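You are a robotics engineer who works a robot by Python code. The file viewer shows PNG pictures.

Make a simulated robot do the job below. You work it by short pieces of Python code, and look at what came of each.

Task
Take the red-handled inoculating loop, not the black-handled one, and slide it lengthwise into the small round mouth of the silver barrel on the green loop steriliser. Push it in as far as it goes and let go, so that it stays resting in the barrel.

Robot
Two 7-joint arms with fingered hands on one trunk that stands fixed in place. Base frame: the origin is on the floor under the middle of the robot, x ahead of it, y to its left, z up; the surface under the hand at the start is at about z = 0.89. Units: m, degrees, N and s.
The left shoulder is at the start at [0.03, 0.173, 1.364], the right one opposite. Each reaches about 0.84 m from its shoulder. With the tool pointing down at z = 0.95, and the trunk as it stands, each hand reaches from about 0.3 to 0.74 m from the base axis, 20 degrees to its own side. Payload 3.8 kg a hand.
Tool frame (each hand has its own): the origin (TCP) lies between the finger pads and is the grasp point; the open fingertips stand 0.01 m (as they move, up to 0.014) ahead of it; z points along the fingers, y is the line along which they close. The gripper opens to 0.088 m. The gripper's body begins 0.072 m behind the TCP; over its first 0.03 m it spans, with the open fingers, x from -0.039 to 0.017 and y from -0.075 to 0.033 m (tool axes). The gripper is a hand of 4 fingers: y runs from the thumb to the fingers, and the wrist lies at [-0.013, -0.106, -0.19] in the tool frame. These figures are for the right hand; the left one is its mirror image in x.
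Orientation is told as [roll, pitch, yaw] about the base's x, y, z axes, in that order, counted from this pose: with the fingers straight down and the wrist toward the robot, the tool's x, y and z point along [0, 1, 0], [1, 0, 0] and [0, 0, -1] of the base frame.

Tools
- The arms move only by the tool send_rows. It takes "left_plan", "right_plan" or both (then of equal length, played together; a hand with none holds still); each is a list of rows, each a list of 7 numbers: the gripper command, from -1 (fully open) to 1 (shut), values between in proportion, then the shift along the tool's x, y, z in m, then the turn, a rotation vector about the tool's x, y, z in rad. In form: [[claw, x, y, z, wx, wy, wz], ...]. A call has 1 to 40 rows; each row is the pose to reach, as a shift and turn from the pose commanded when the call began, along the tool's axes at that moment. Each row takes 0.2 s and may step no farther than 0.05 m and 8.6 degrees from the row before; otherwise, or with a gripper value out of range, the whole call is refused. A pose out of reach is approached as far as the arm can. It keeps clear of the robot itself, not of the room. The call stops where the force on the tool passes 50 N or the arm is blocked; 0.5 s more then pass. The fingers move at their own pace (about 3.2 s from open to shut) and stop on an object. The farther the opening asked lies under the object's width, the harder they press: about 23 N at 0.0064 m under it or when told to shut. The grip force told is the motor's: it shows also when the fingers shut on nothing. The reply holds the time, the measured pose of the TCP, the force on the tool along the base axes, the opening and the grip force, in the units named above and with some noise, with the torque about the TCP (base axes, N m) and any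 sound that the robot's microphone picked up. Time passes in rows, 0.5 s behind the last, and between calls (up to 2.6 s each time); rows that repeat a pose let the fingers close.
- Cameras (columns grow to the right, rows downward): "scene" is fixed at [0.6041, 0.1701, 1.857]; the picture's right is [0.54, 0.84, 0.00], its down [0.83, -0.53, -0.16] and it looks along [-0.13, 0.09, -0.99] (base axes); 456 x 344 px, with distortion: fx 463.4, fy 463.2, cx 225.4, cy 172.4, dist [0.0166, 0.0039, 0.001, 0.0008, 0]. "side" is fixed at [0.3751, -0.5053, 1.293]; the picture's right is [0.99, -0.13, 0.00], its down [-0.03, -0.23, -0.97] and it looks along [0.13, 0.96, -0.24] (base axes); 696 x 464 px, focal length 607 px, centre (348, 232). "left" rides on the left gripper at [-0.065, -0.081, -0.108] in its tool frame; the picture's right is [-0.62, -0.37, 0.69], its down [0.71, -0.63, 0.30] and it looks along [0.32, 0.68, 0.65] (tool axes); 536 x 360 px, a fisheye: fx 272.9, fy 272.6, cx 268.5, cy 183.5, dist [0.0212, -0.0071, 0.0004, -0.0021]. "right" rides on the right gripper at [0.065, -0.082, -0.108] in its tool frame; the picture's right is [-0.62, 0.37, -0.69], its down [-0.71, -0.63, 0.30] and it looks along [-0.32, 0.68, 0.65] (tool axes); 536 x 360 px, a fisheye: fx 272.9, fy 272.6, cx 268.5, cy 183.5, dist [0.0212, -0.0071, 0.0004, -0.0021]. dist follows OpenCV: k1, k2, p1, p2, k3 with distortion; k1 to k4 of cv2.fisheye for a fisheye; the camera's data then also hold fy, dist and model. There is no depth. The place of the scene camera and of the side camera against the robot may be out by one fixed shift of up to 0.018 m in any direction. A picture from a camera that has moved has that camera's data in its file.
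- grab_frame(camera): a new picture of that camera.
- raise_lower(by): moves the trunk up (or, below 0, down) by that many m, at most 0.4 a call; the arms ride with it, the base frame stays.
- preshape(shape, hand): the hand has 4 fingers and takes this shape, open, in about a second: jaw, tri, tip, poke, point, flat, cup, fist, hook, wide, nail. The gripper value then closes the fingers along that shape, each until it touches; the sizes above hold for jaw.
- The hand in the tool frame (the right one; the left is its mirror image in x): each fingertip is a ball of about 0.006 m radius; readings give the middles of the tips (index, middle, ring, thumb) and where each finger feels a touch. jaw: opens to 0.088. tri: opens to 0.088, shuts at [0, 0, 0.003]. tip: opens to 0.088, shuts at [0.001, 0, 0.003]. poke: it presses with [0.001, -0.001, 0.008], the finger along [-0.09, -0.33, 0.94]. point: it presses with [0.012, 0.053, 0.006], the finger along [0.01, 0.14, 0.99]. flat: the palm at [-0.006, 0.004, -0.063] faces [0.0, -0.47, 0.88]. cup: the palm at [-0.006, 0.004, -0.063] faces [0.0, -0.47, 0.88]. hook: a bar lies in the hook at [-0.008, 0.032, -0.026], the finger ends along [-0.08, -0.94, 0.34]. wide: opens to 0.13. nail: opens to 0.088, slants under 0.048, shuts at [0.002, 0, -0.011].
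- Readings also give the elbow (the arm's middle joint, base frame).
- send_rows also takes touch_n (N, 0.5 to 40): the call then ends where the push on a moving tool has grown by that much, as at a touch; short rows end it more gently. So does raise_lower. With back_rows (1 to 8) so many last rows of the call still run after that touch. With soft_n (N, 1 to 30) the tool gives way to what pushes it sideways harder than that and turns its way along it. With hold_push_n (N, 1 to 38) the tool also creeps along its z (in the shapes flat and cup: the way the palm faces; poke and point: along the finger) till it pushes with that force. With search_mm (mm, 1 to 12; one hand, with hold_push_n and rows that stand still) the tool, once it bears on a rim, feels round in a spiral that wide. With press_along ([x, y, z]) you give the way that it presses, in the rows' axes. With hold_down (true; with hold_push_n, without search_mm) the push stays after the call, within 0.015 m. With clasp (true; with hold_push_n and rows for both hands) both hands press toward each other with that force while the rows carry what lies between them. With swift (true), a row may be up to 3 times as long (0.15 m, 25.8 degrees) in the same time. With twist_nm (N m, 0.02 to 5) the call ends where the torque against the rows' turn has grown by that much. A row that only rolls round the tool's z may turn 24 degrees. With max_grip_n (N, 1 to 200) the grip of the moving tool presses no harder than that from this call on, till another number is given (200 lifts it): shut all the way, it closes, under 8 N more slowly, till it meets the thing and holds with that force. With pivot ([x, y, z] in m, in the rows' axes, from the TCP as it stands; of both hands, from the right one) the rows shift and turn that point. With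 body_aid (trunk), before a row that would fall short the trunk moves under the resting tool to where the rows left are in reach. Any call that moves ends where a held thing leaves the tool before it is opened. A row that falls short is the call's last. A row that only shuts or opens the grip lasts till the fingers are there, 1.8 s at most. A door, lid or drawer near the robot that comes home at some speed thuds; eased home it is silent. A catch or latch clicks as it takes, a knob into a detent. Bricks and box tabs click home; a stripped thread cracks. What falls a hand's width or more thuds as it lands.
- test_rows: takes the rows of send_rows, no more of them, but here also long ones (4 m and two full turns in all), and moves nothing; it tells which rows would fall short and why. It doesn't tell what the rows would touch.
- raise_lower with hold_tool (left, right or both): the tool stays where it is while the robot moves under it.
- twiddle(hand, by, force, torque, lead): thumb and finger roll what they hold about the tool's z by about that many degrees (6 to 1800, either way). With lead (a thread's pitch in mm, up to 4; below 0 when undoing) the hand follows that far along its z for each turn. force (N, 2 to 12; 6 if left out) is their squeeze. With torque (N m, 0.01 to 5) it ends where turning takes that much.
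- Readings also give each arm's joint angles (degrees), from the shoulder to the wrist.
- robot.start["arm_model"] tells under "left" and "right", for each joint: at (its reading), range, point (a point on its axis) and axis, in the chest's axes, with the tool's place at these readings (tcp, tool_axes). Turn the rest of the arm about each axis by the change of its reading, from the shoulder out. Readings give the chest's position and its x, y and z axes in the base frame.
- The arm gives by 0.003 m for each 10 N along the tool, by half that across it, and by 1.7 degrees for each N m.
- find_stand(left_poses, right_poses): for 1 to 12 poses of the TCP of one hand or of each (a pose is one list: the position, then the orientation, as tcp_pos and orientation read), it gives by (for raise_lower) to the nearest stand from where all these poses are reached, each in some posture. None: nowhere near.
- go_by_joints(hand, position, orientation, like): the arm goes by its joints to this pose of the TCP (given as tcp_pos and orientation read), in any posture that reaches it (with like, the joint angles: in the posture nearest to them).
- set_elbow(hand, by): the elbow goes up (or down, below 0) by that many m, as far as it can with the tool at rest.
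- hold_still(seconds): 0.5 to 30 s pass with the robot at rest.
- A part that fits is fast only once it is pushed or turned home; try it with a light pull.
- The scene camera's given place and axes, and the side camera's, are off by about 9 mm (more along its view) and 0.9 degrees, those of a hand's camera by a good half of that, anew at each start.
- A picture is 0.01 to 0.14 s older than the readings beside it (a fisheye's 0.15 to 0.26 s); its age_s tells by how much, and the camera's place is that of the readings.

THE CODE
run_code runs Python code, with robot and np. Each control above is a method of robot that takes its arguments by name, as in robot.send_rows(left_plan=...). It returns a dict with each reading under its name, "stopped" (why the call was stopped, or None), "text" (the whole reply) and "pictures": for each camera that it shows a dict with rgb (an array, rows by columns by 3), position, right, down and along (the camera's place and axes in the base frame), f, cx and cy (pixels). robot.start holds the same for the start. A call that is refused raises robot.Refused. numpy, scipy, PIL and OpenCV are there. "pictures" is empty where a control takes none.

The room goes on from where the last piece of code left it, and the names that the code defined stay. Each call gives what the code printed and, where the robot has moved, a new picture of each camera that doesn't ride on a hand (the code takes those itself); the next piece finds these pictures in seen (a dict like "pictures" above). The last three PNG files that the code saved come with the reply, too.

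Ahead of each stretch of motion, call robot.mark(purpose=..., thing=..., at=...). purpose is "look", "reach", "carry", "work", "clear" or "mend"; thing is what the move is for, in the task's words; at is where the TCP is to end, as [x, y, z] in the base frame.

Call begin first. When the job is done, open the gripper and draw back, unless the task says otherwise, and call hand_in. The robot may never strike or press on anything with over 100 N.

Request:
begin()

```text
The code runs in /workdir/runs/start0.
clock: 0.0
left_tcp_pos: [0.4382, 0.4016, 1.2203]
left_orientation: [0.0, 0.0, 0.0]
left_ft_force: [-0.4, -1.0, -0.5]
left_torque: [-0.03, -0.03, -0.01]
left_width: 0.0875
left_grip_force: 0.1
left_shape: jaw
left_fingertips: [[-0.0048, 0.0489, 0.0019], [0.0089, 0.0501, 0.0033], [0.0234, 0.0508, 0.0002], [0.0, -0.0501, 0.0017]]
left_joint angles: [44.6, 16.5, 11.4, 116.1, 28.2, 7.7, -68.3]
left_elbow: [0.1265, 0.3526, 1.6141]
right_tcp_pos: [0.5127, 0.0015, 1.2474]
right_orientation: [-0.1, -0.1, -0.2]
right_ft_force: [0.2, 0.0, -0.4]
right_torque: [0.05, 0.0, -0.03]
right_width: 0.0877
right_grip_force: 0.0
right_shape: jaw
right_fingertips: [[0.0048, 0.049, 0.0019], [-0.0086, 0.0496, 0.0032], [-0.0229, 0.0503, 0.0003], [-0.0006, -0.05, 0.0015]]
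right_joint angles: [-20.2, 36.2, 6.4, 109.5, -84.6, 33.8, 91.7]
right_elbow: [0.2349, -0.1807, 1.6165]
trunk travel left (down, up): [-0.371, 0.219]
chest position: [0.0002, -0.0002, 1.3641]
chest axes: [[1.0, -0.0004, -0.0003], [0.0004, 1.0, -0.0001], [0.0003, 0.0001, 1.0]]
at 0 s; pictures: scene, side
```

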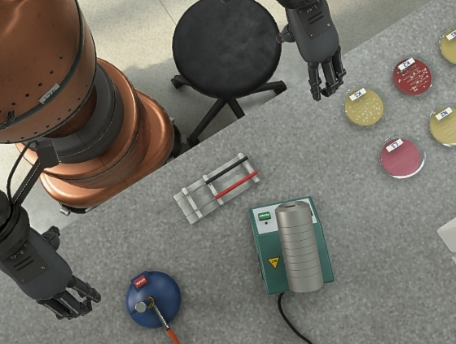

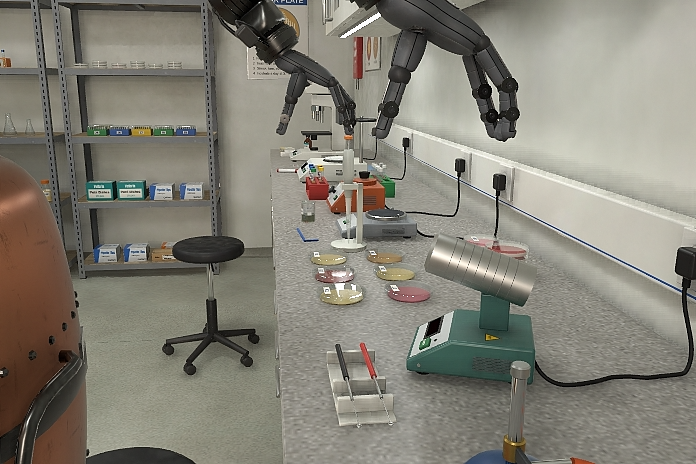

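```python
from PIL import Image
import cv2, json
print(robot.start.keys())
P={}
for c in ['scene','side','left','right']:
    r=robot.grab_frame(camera=c)
    p=r['pictures'][c]; P[c]=p
    print(c,{k:v for k,v in p.items() if k!='rgb'})
def up(rgb,box,s,name):
    x0,y0,x1,y1=box
    im=Image.fromarray(rgb[y0:y1,x0:x1]).resize(((x1-x0)*s,(y1-y0)*s),Image.BICUBIC)
    im.save(name)
up(P['scene']['rgb'],(160,130,350,310),6,'a.png')
up(P['side']['rgb'],(310,220,560,440),5,'b.png')
up(P['right']['rgb'],(0,0,536,360),2,'c.png')
print(robot.start['arm_model'])
```

```text
dict_keys(['stopped', 'text', 'clock', 'left_tcp_pos', 'left_orientation', 'left_ft_force', 'left_torque', 'left_width', 'left_grip_force', 'left_shape', 'left_fingertips', 'left_joint angles', 'left_elbow', 'right_tcp_pos', 'right_orientation', 'right_ft_force', 'right_torque', 'right_width', 'right_grip_force', 'right_shape', 'right_fingertips', 'right_joint angles', 'right_elbow', 'trunk travel left (down, up)', 'chest position', 'chest axes', 'pictures', 'arm_model'])
scene {'position': array([0.6041, 0.1701, 1.857 ]), 'right': array([0.5374, 0.8433, 0.    ]), 'down': array([ 0.8326, -0.5306, -0.1586]), 'along': array([-0.1338,  0.0853, -0.9873]), 'f': 463.4, 'cx': 225.4, 'cy': 172.4, 'fy': 463.2, 'dist': array([0.0166, 0.0039, 0.001 , 0.0008, 0.    ]), 'model': 'radial', 'age_s': 0.087}
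side {'position': array([ 0.3751, -0.5053,  1.293 ]), 'right': array([ 0.9909, -0.1346,  0.    ]), 'down': array([-0.0319, -0.2347, -0.9715]), 'along': array([ 0.1308,  0.9627, -0.2369]), 'f': 606.7, 'cx': 348.0, 'cy': 232.0, 'age_s': 0.121}
left {'position': array([0.3573, 0.3354, 1.327 ]), 'right': array([-0.3698, -0.62  , -0.692 ]), 'down': array([-0.6288,  0.7153, -0.3048]), 'along': array([ 0.6839,  0.3224, -0.6544]), 'f': 272.9, 'cx': 268.5, 'cy': 183.5, 'fy': 272.6, 'dist': array([ 0.0212, -0.0071,  0.0004, -0.0021]), 'model': 'fisheye', 'age_s': 0.207}
right {'position': array([0.4314, 0.0645, 1.3573]), 'right': array([ 0.3663, -0.6224,  0.6917]), 'down': array([-0.6313, -0.7124, -0.3066]), 'along': array([ 0.6836, -0.3244, -0.6538]), 'f': 272.9, 'cx': 268.5, 'cy': 183.5, 'fy': 272.6, 'dist': array([ 0.0212, -0.0071,  0.0004, -0.0021]), 'model': 'fisheye', 'age_s': 0.176}
{'left': {'at': [44.58, 16.53, 11.37, 116.11, 28.2, 7.74, -68.27], 'range': [[-129.0, 129.0], [-84.0, 118.0], [-147.0, 147.0], [2.0, 147.0], [-164.0, 164.0], [-115.0, 115.0], [-172.0, 172.0]], 'point': [[0.0297, 0.1191, -0.1483], [0.0296, 0.1733, 0.0003], [0.0492, 0.2232, 0.0808], [0.1236, 0.3536, 0.253], [0.2033, 0.3881, 0.2002], [0.332, 0.4134, 0.0461], [0.3742, 0.4134, -0.0098]], 'axis': [[-0.0002, 0.3428, 0.9394], [-0.7018, 0.6692, -0.2444], [-0.2024, -0.5162, -0.8322], [-0.5534, 0.7614, -0.3377], [-0.6364, -0.1249, 0.7612], [-0.7416, 0.3705, -0.5593], [-0.602, 0.0002, 0.7985]], 'slides': [False, False, False, False, False, False, False], 'tcp': [0.438, 0.4007, -0.1437], 'tool_axes': [[0.0004, 1.0, 0.0], [1.0, -0.0004, 0.0003], [0.0003, 0.0, -1.0]]}, 'right': {'at': [-20.19, 36.18, 6.45, 109.52, -84.57, 33.84, 91.68], 'range': [[-129.0, 129.0], [-84.0, 118.0], [-147.0, 147.0], [2.0, 147.0],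 [-164.0, 164.0], [-115.0, 115.0], [-172.0, 172.0]], 'point': [[0.0297, -0.1194, -0.1483], [0.0296, -0.1736, 0.0003], [0.0832, -0.1819, 0.0804], [0.2336, -0.1813, 0.2524], [0.307, -0.1245, 0.2111], [0.4058, -0.0118, 0.075], [0.4479, -0.0118, 0.0191]], 'axis': [[0.0002, 0.343, -0.9393], [-0.3453, 0.8816, 0.3218], [0.5539, -0.0854, 0.8282], [-0.4282, 0.8239, 0.3713], [0.4879, 0.5566, -0.6724], [-0.7978, -0.0282, -0.6023], [0.6025, 0.0001, -0.7981]], 'slides': [False, False, False, False, False, False, False], 'tcp': [0.5119, 0.0008, -0.1147], 'tool_axes': [[0.0009, 1.0, 0.0007], [1.0, -0.0009, 0.0009], [0.0009, 0.0007, -1.0]]}}
at 0 s; pictures: a.png, b.png, c.png
```

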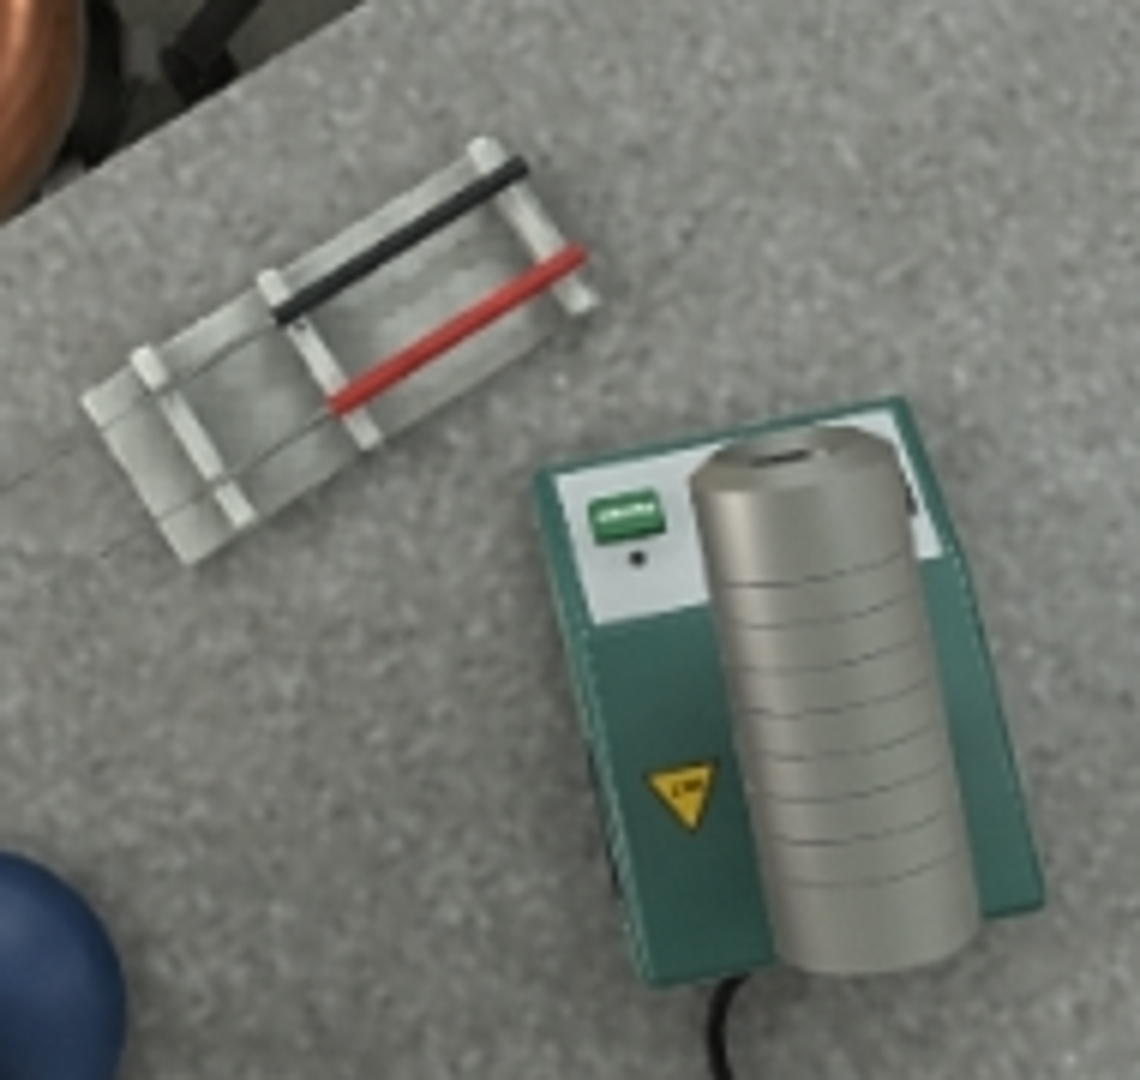

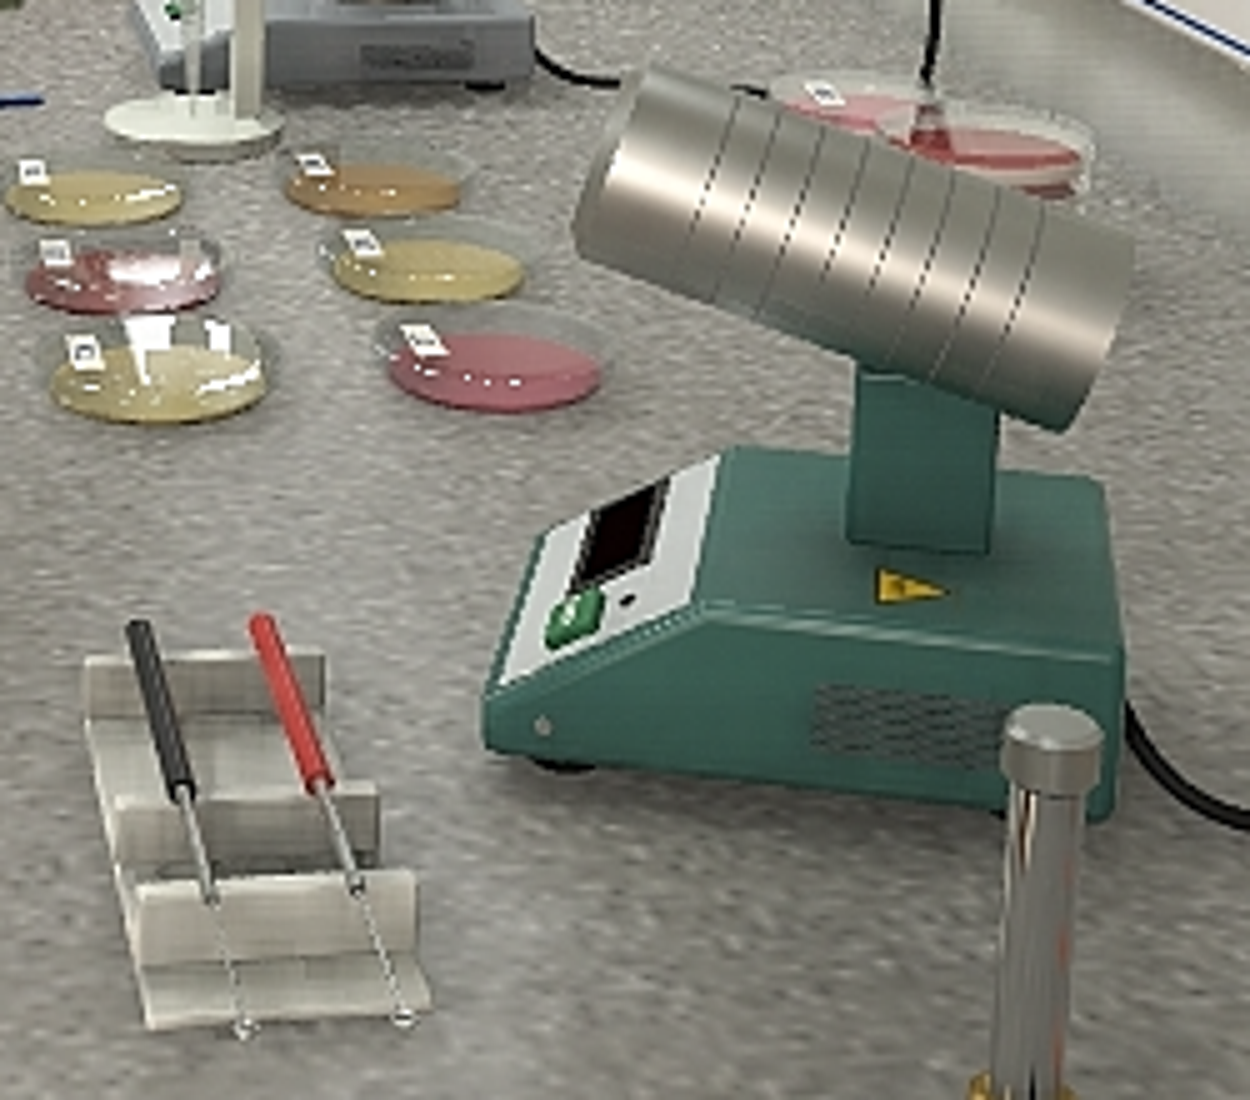

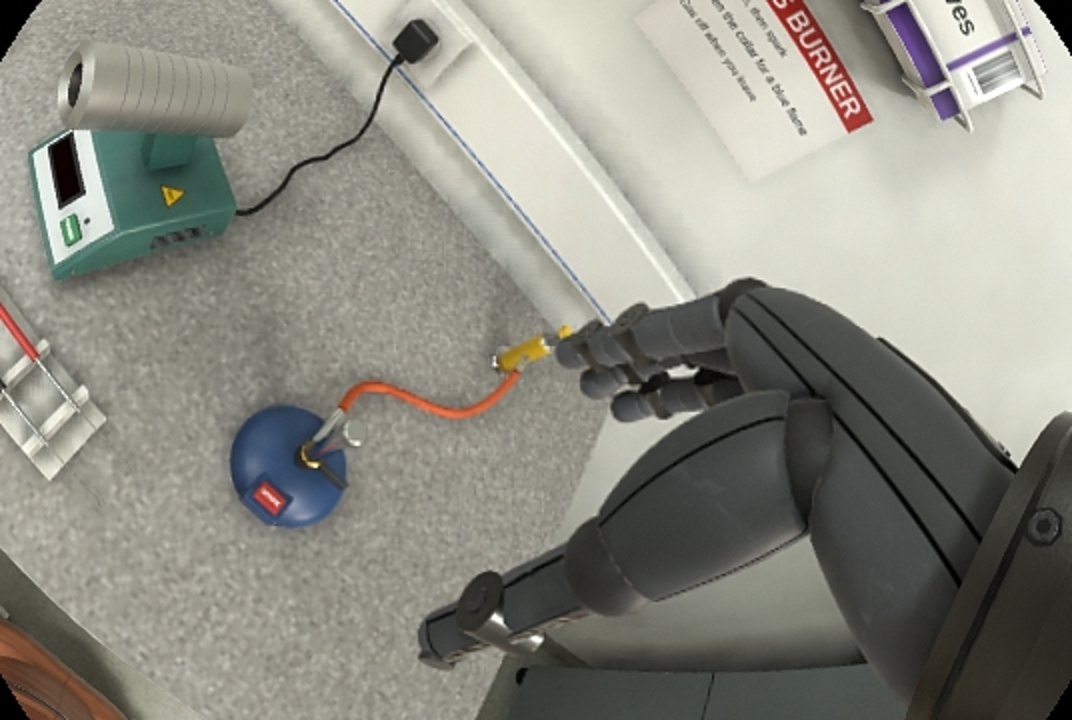

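```python
def Rof(p): return np.array([p['right'],p['down'],p['along']])
def K(p): return np.array([[p['f'],0,p['cx']],[0,p.get('fy',p['f']),p['cy']],[0,0,1.]])
def ray(p,u,v):
    pt=np.array([[[u,v]]],float)
    m=p.get('model')
    if m=='fisheye':
        xd=(u-p['cx'])/p['f']; yd=(v-p['cy'])/p['fy']; td=np.hypot(xd,yd); k=p['dist']; t=td
        for i in range(30):
            t=td/(1+k[0]*t**2+k[1]*t**4+k[2]*t**6+k[3]*t**8)
        d=np.array([np.sin(t)*xd/td,np.sin(t)*yd/td,np.cos(t)])
    elif m=='radial':
        q=cv2.undistortPoints(pt,K(p),np.array(p['dist']))[0,0]; d=np.array([q[0],q[1],1])
    else: d=np.array([(u-p['cx'])/p['f'],(v-p['cy'])/p['f'],1])
    d=Rof(p).T@d
    return np.array(p['position']),d/np.linalg.norm(d)
def proj(p,X):
    X=np.atleast_2d(X); c=(X-p['position'])@Rof(p).T
    m=p.get('model')
    if m=='fisheye':
        r=np.hypot(c[:,0],c[:,1]); t=np.arctan2(r,c[:,2]); k=p['dist']
        td=t*(1+k[0]*t**2+k[1]*t**4+k[2]*t**6+k[3]*t**8)
        return np.c_[p['cx']+p['f']*td*c[:,0]/r,p['cy']+p['fy']*td*c[:,1]/r]
    if m=='radial':
        return cv2.projectPoints(c,np.zeros(3),np.zeros(3),K(p),np.array(p['dist']))[0][:,0]
    return np.c_[p['cx']+p['f']*c[:,0]/c[:,2],p['cy']+p['f']*c[:,1]/c[:,2]]
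def tri(*rs):
    A=np.zeros((3,3));b=np.zeros(3)
    for o,d in rs:
        M=np.eye(3)-np.outer(d,d);A+=M;b+=M@o
    X=np.linalg.solve(A,b)
    return X,[round(float(np.linalg.norm(np.cross(X-o,d))),4) for o,d in rs]
def onz(r,z):
    o,d=r; return o+d*(z-o[2])/d[2]
np.set_printoptions(precision=4,suppress=True)
def avg(c,n=8):
    ps=[robot.grab_frame(camera=c)['pictures'][c] for i in range(n)]
    p=dict(ps[-1]); p['rgb']=np.mean([q['rgb'].astype(float) for q in ps],0).round().astype(np.uint8)
    for k in ['position','right','down','along']: p[k]=np.mean([q[k] for q in ps],0)
    return p
P={c:avg(c) for c in ['scene','side','left','right']}
up(P['left']['rgb'],(0,0,536,360),2,'a.png')
up(P['right']['rgb'],(0,0,160,280),5,'b.png')
up(P['scene']['rgb'],(0,0,456,344),3,'c.png')
print(robot.grab_frame(camera='side')['text'])
```

```text
taken
at 0 s; pictures: a.png, b.png, c.png
```

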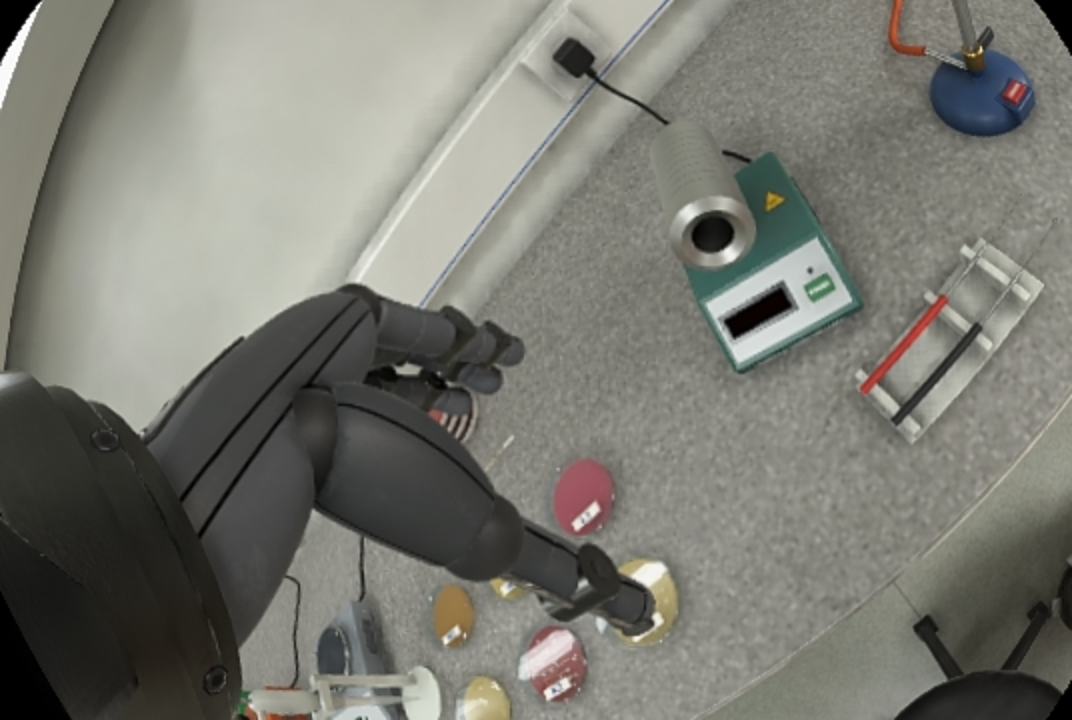

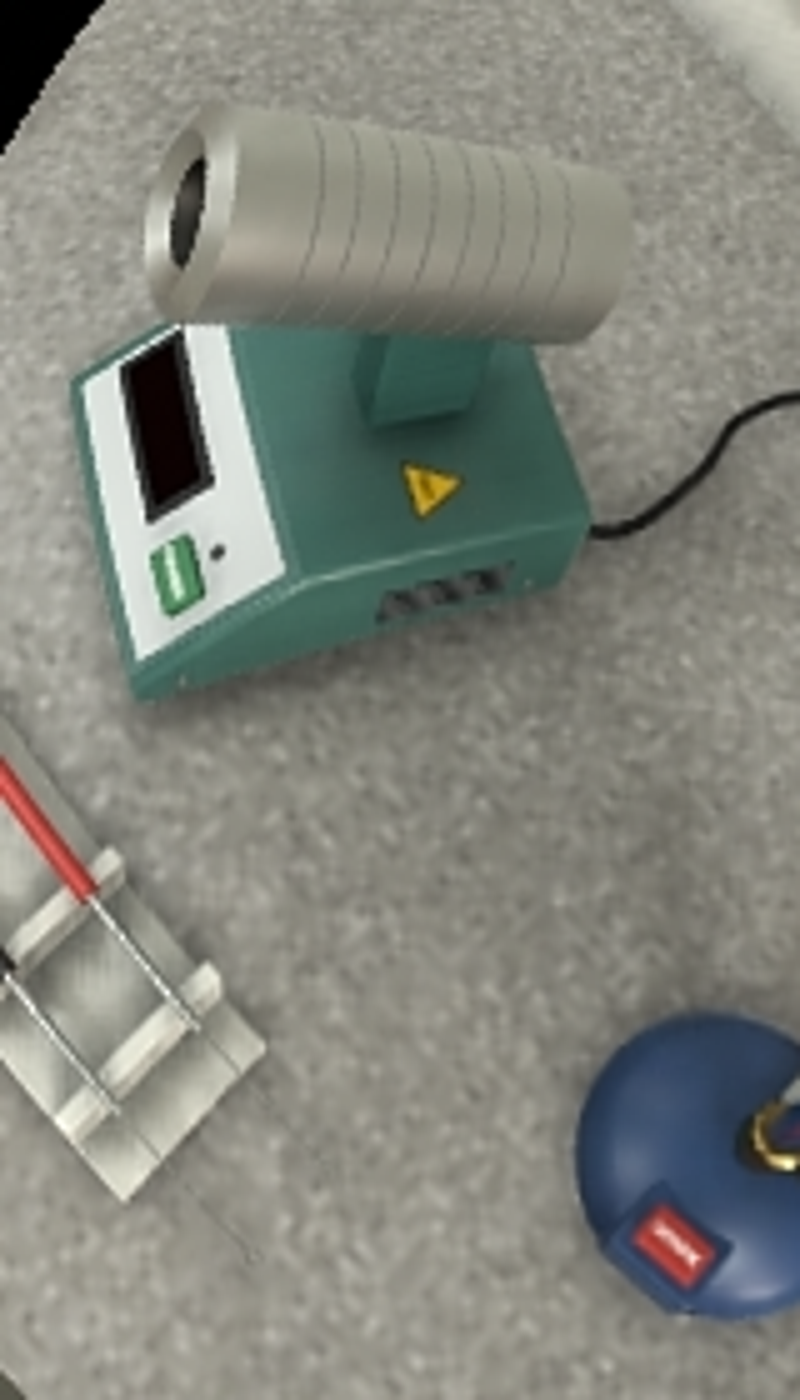

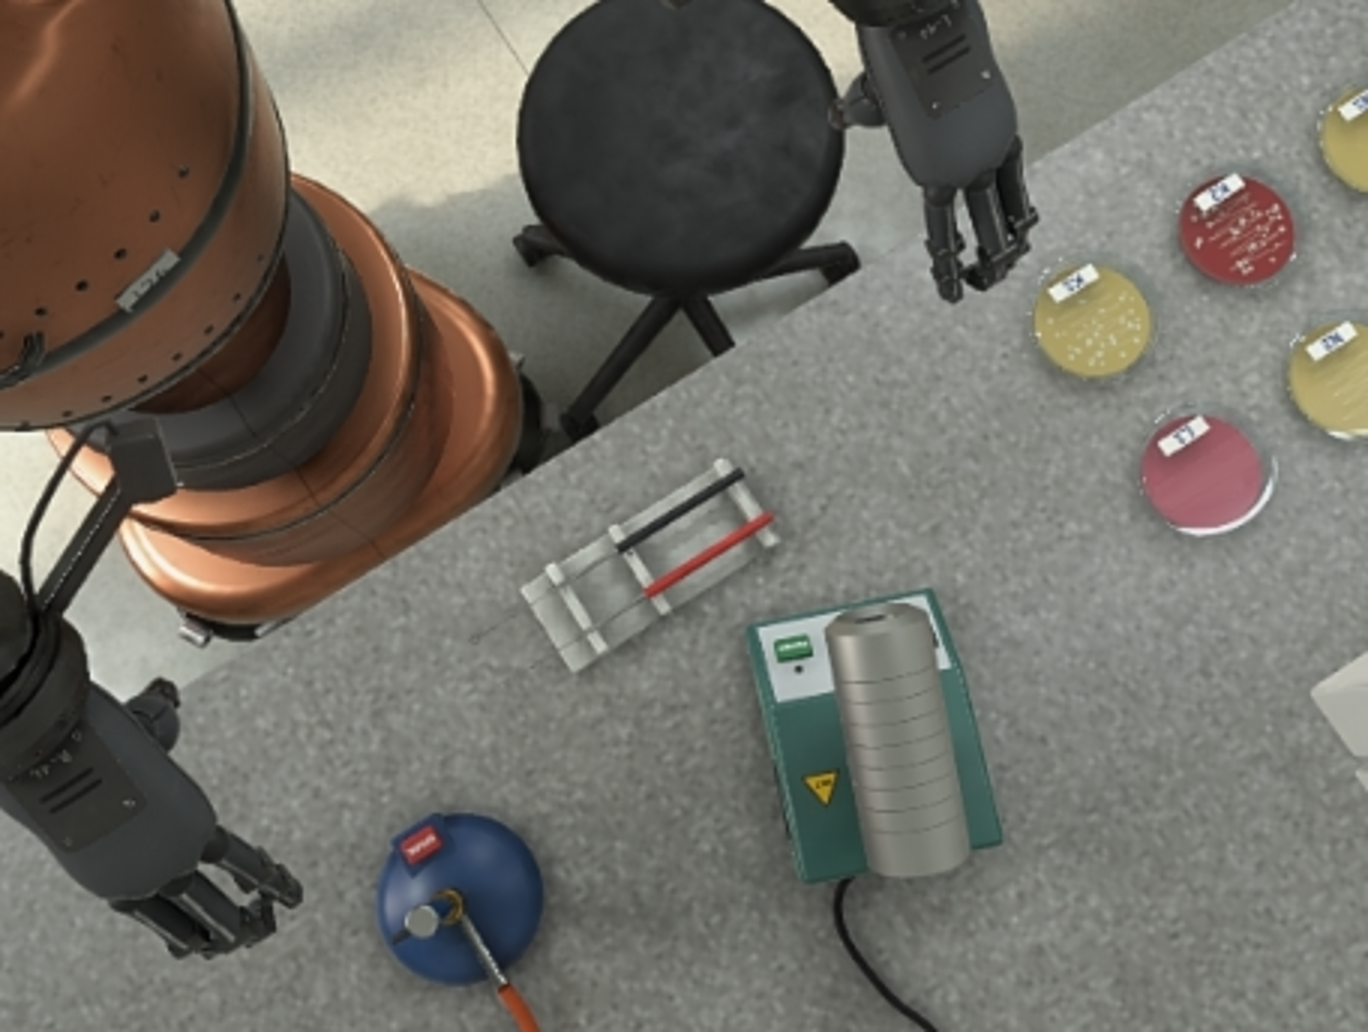

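```python
up(P['left']['rgb'],(315,50,445,195),8,'a.png')
up(P['left']['rgb'],(416,90,536,230),8,'b.png')
up(P['side']['rgb'],(315,330,415,440),10,'c.png')
```

```text
at 0 s; pictures: a.png, b.png, c.png
```

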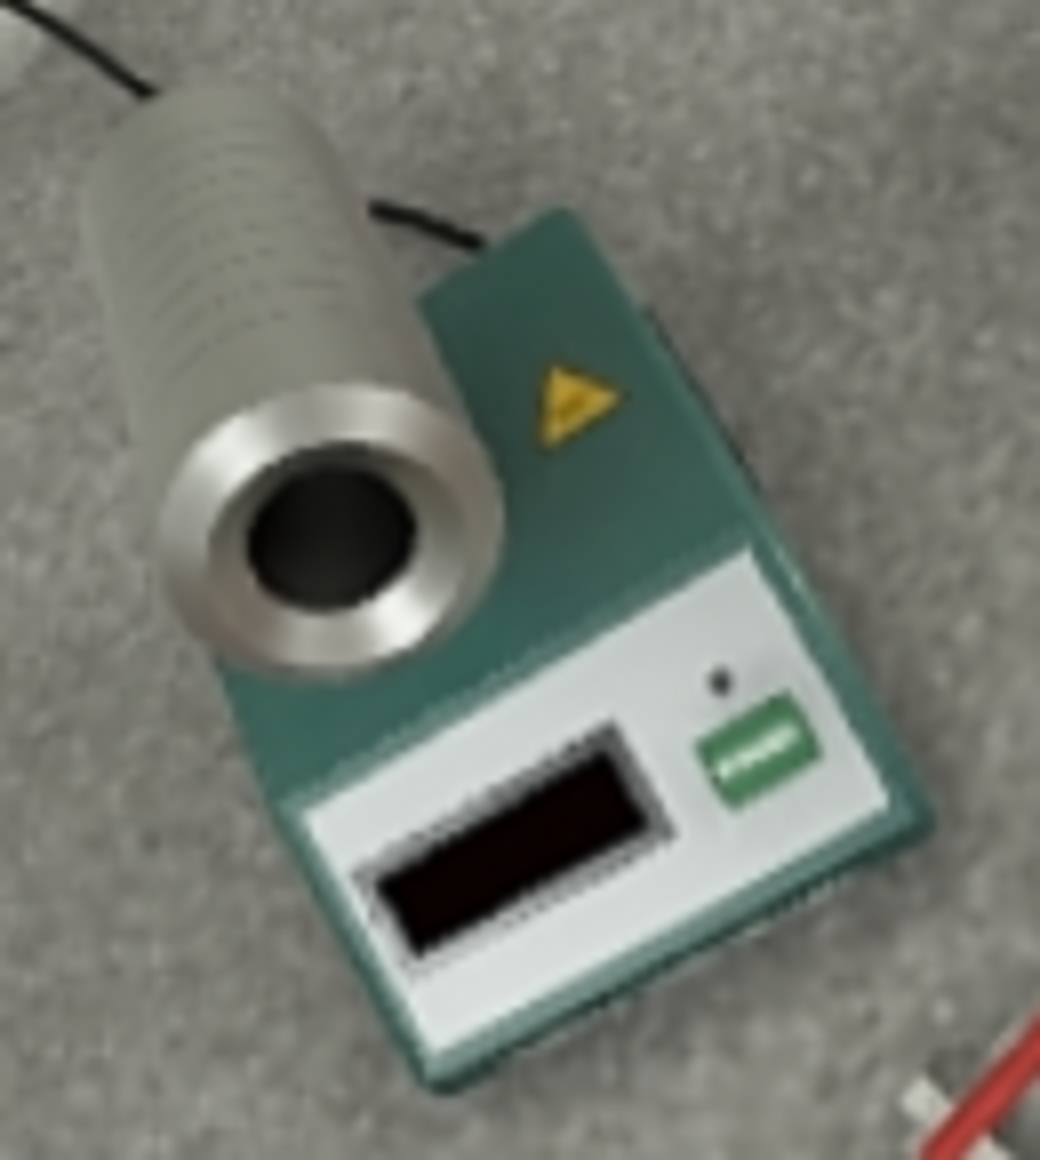

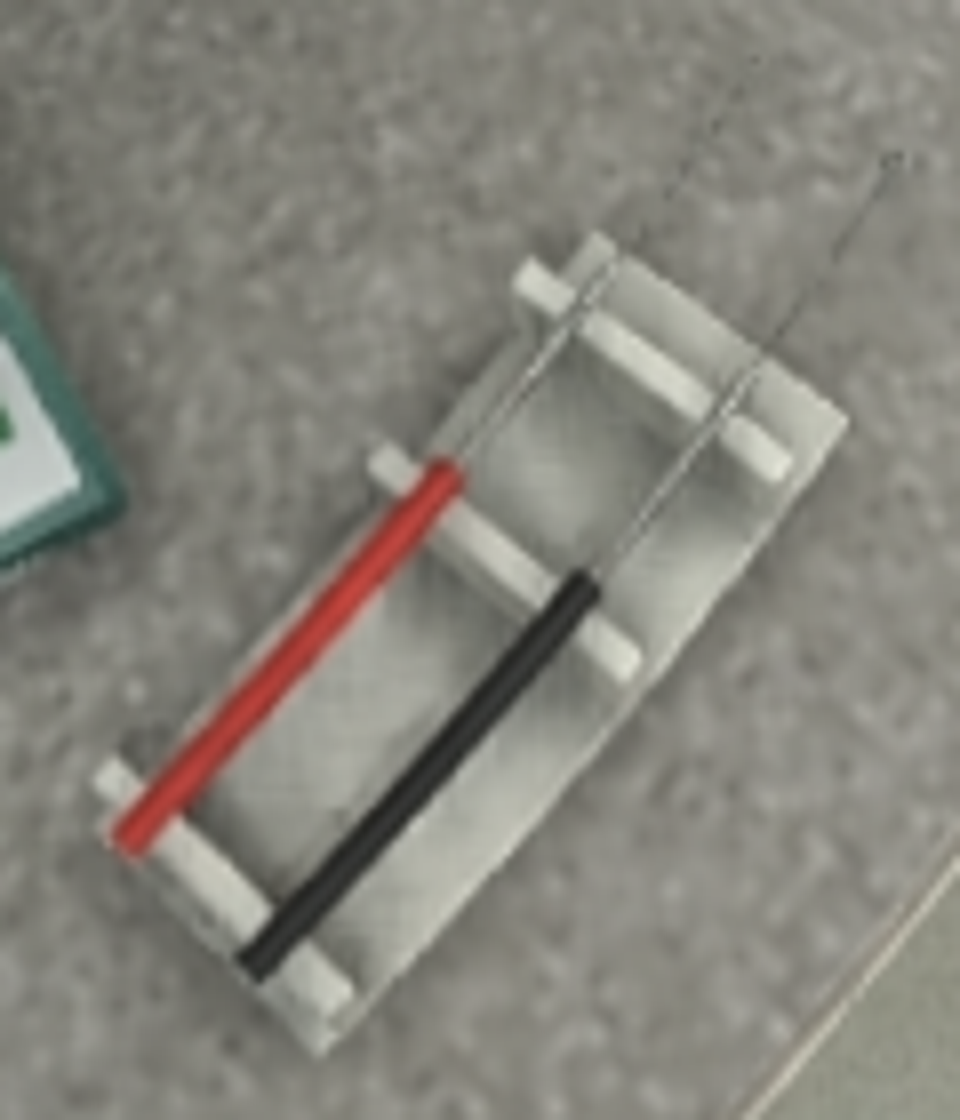

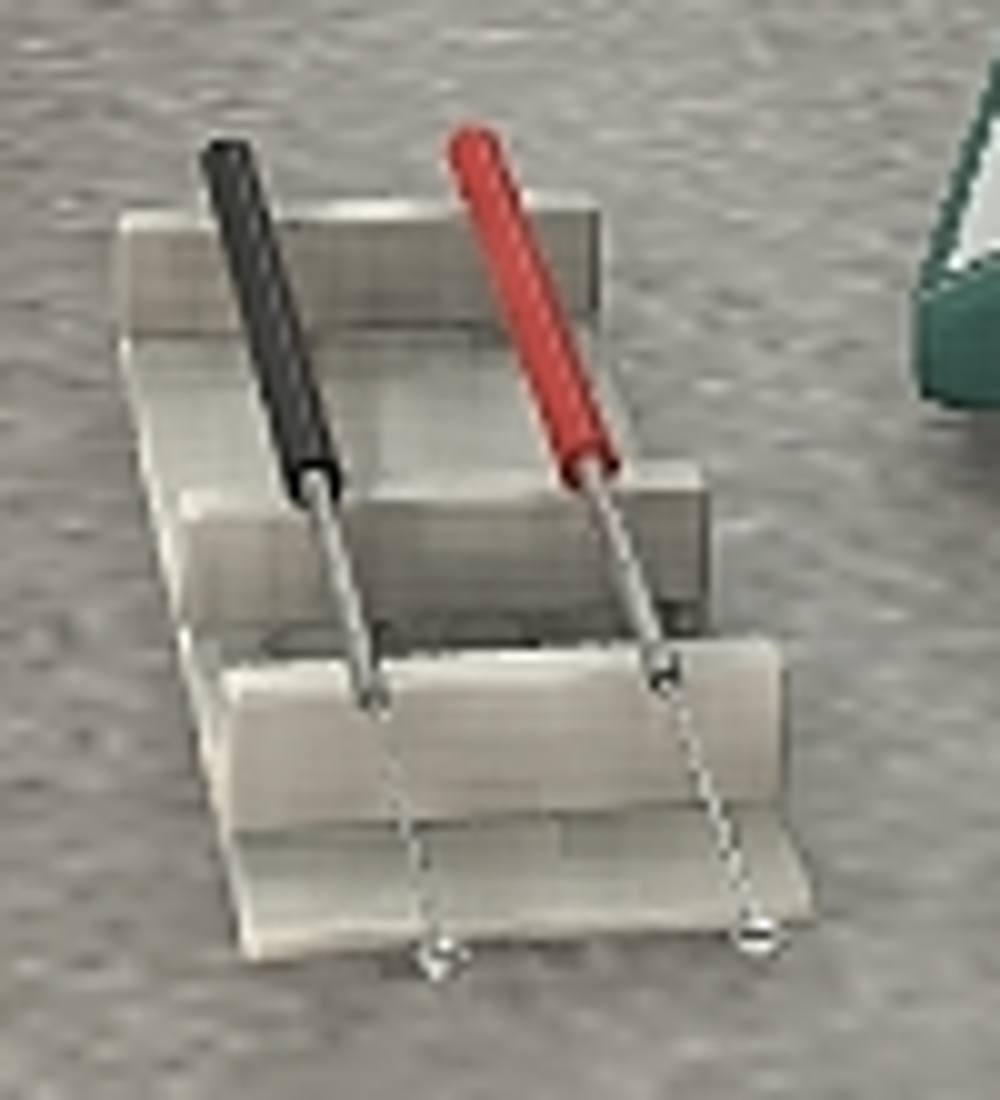

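```python
up(P['side']['rgb'],(400,225,545,395),7,'a.png')
up(P['side']['rgb'],(260,40,540,160),5,'b.png')
up(P['scene']['rgb'],(145,140,275,240),10,'c.png')
```

```text
at 0 s; pictures: a.png, b.png, c.png
```

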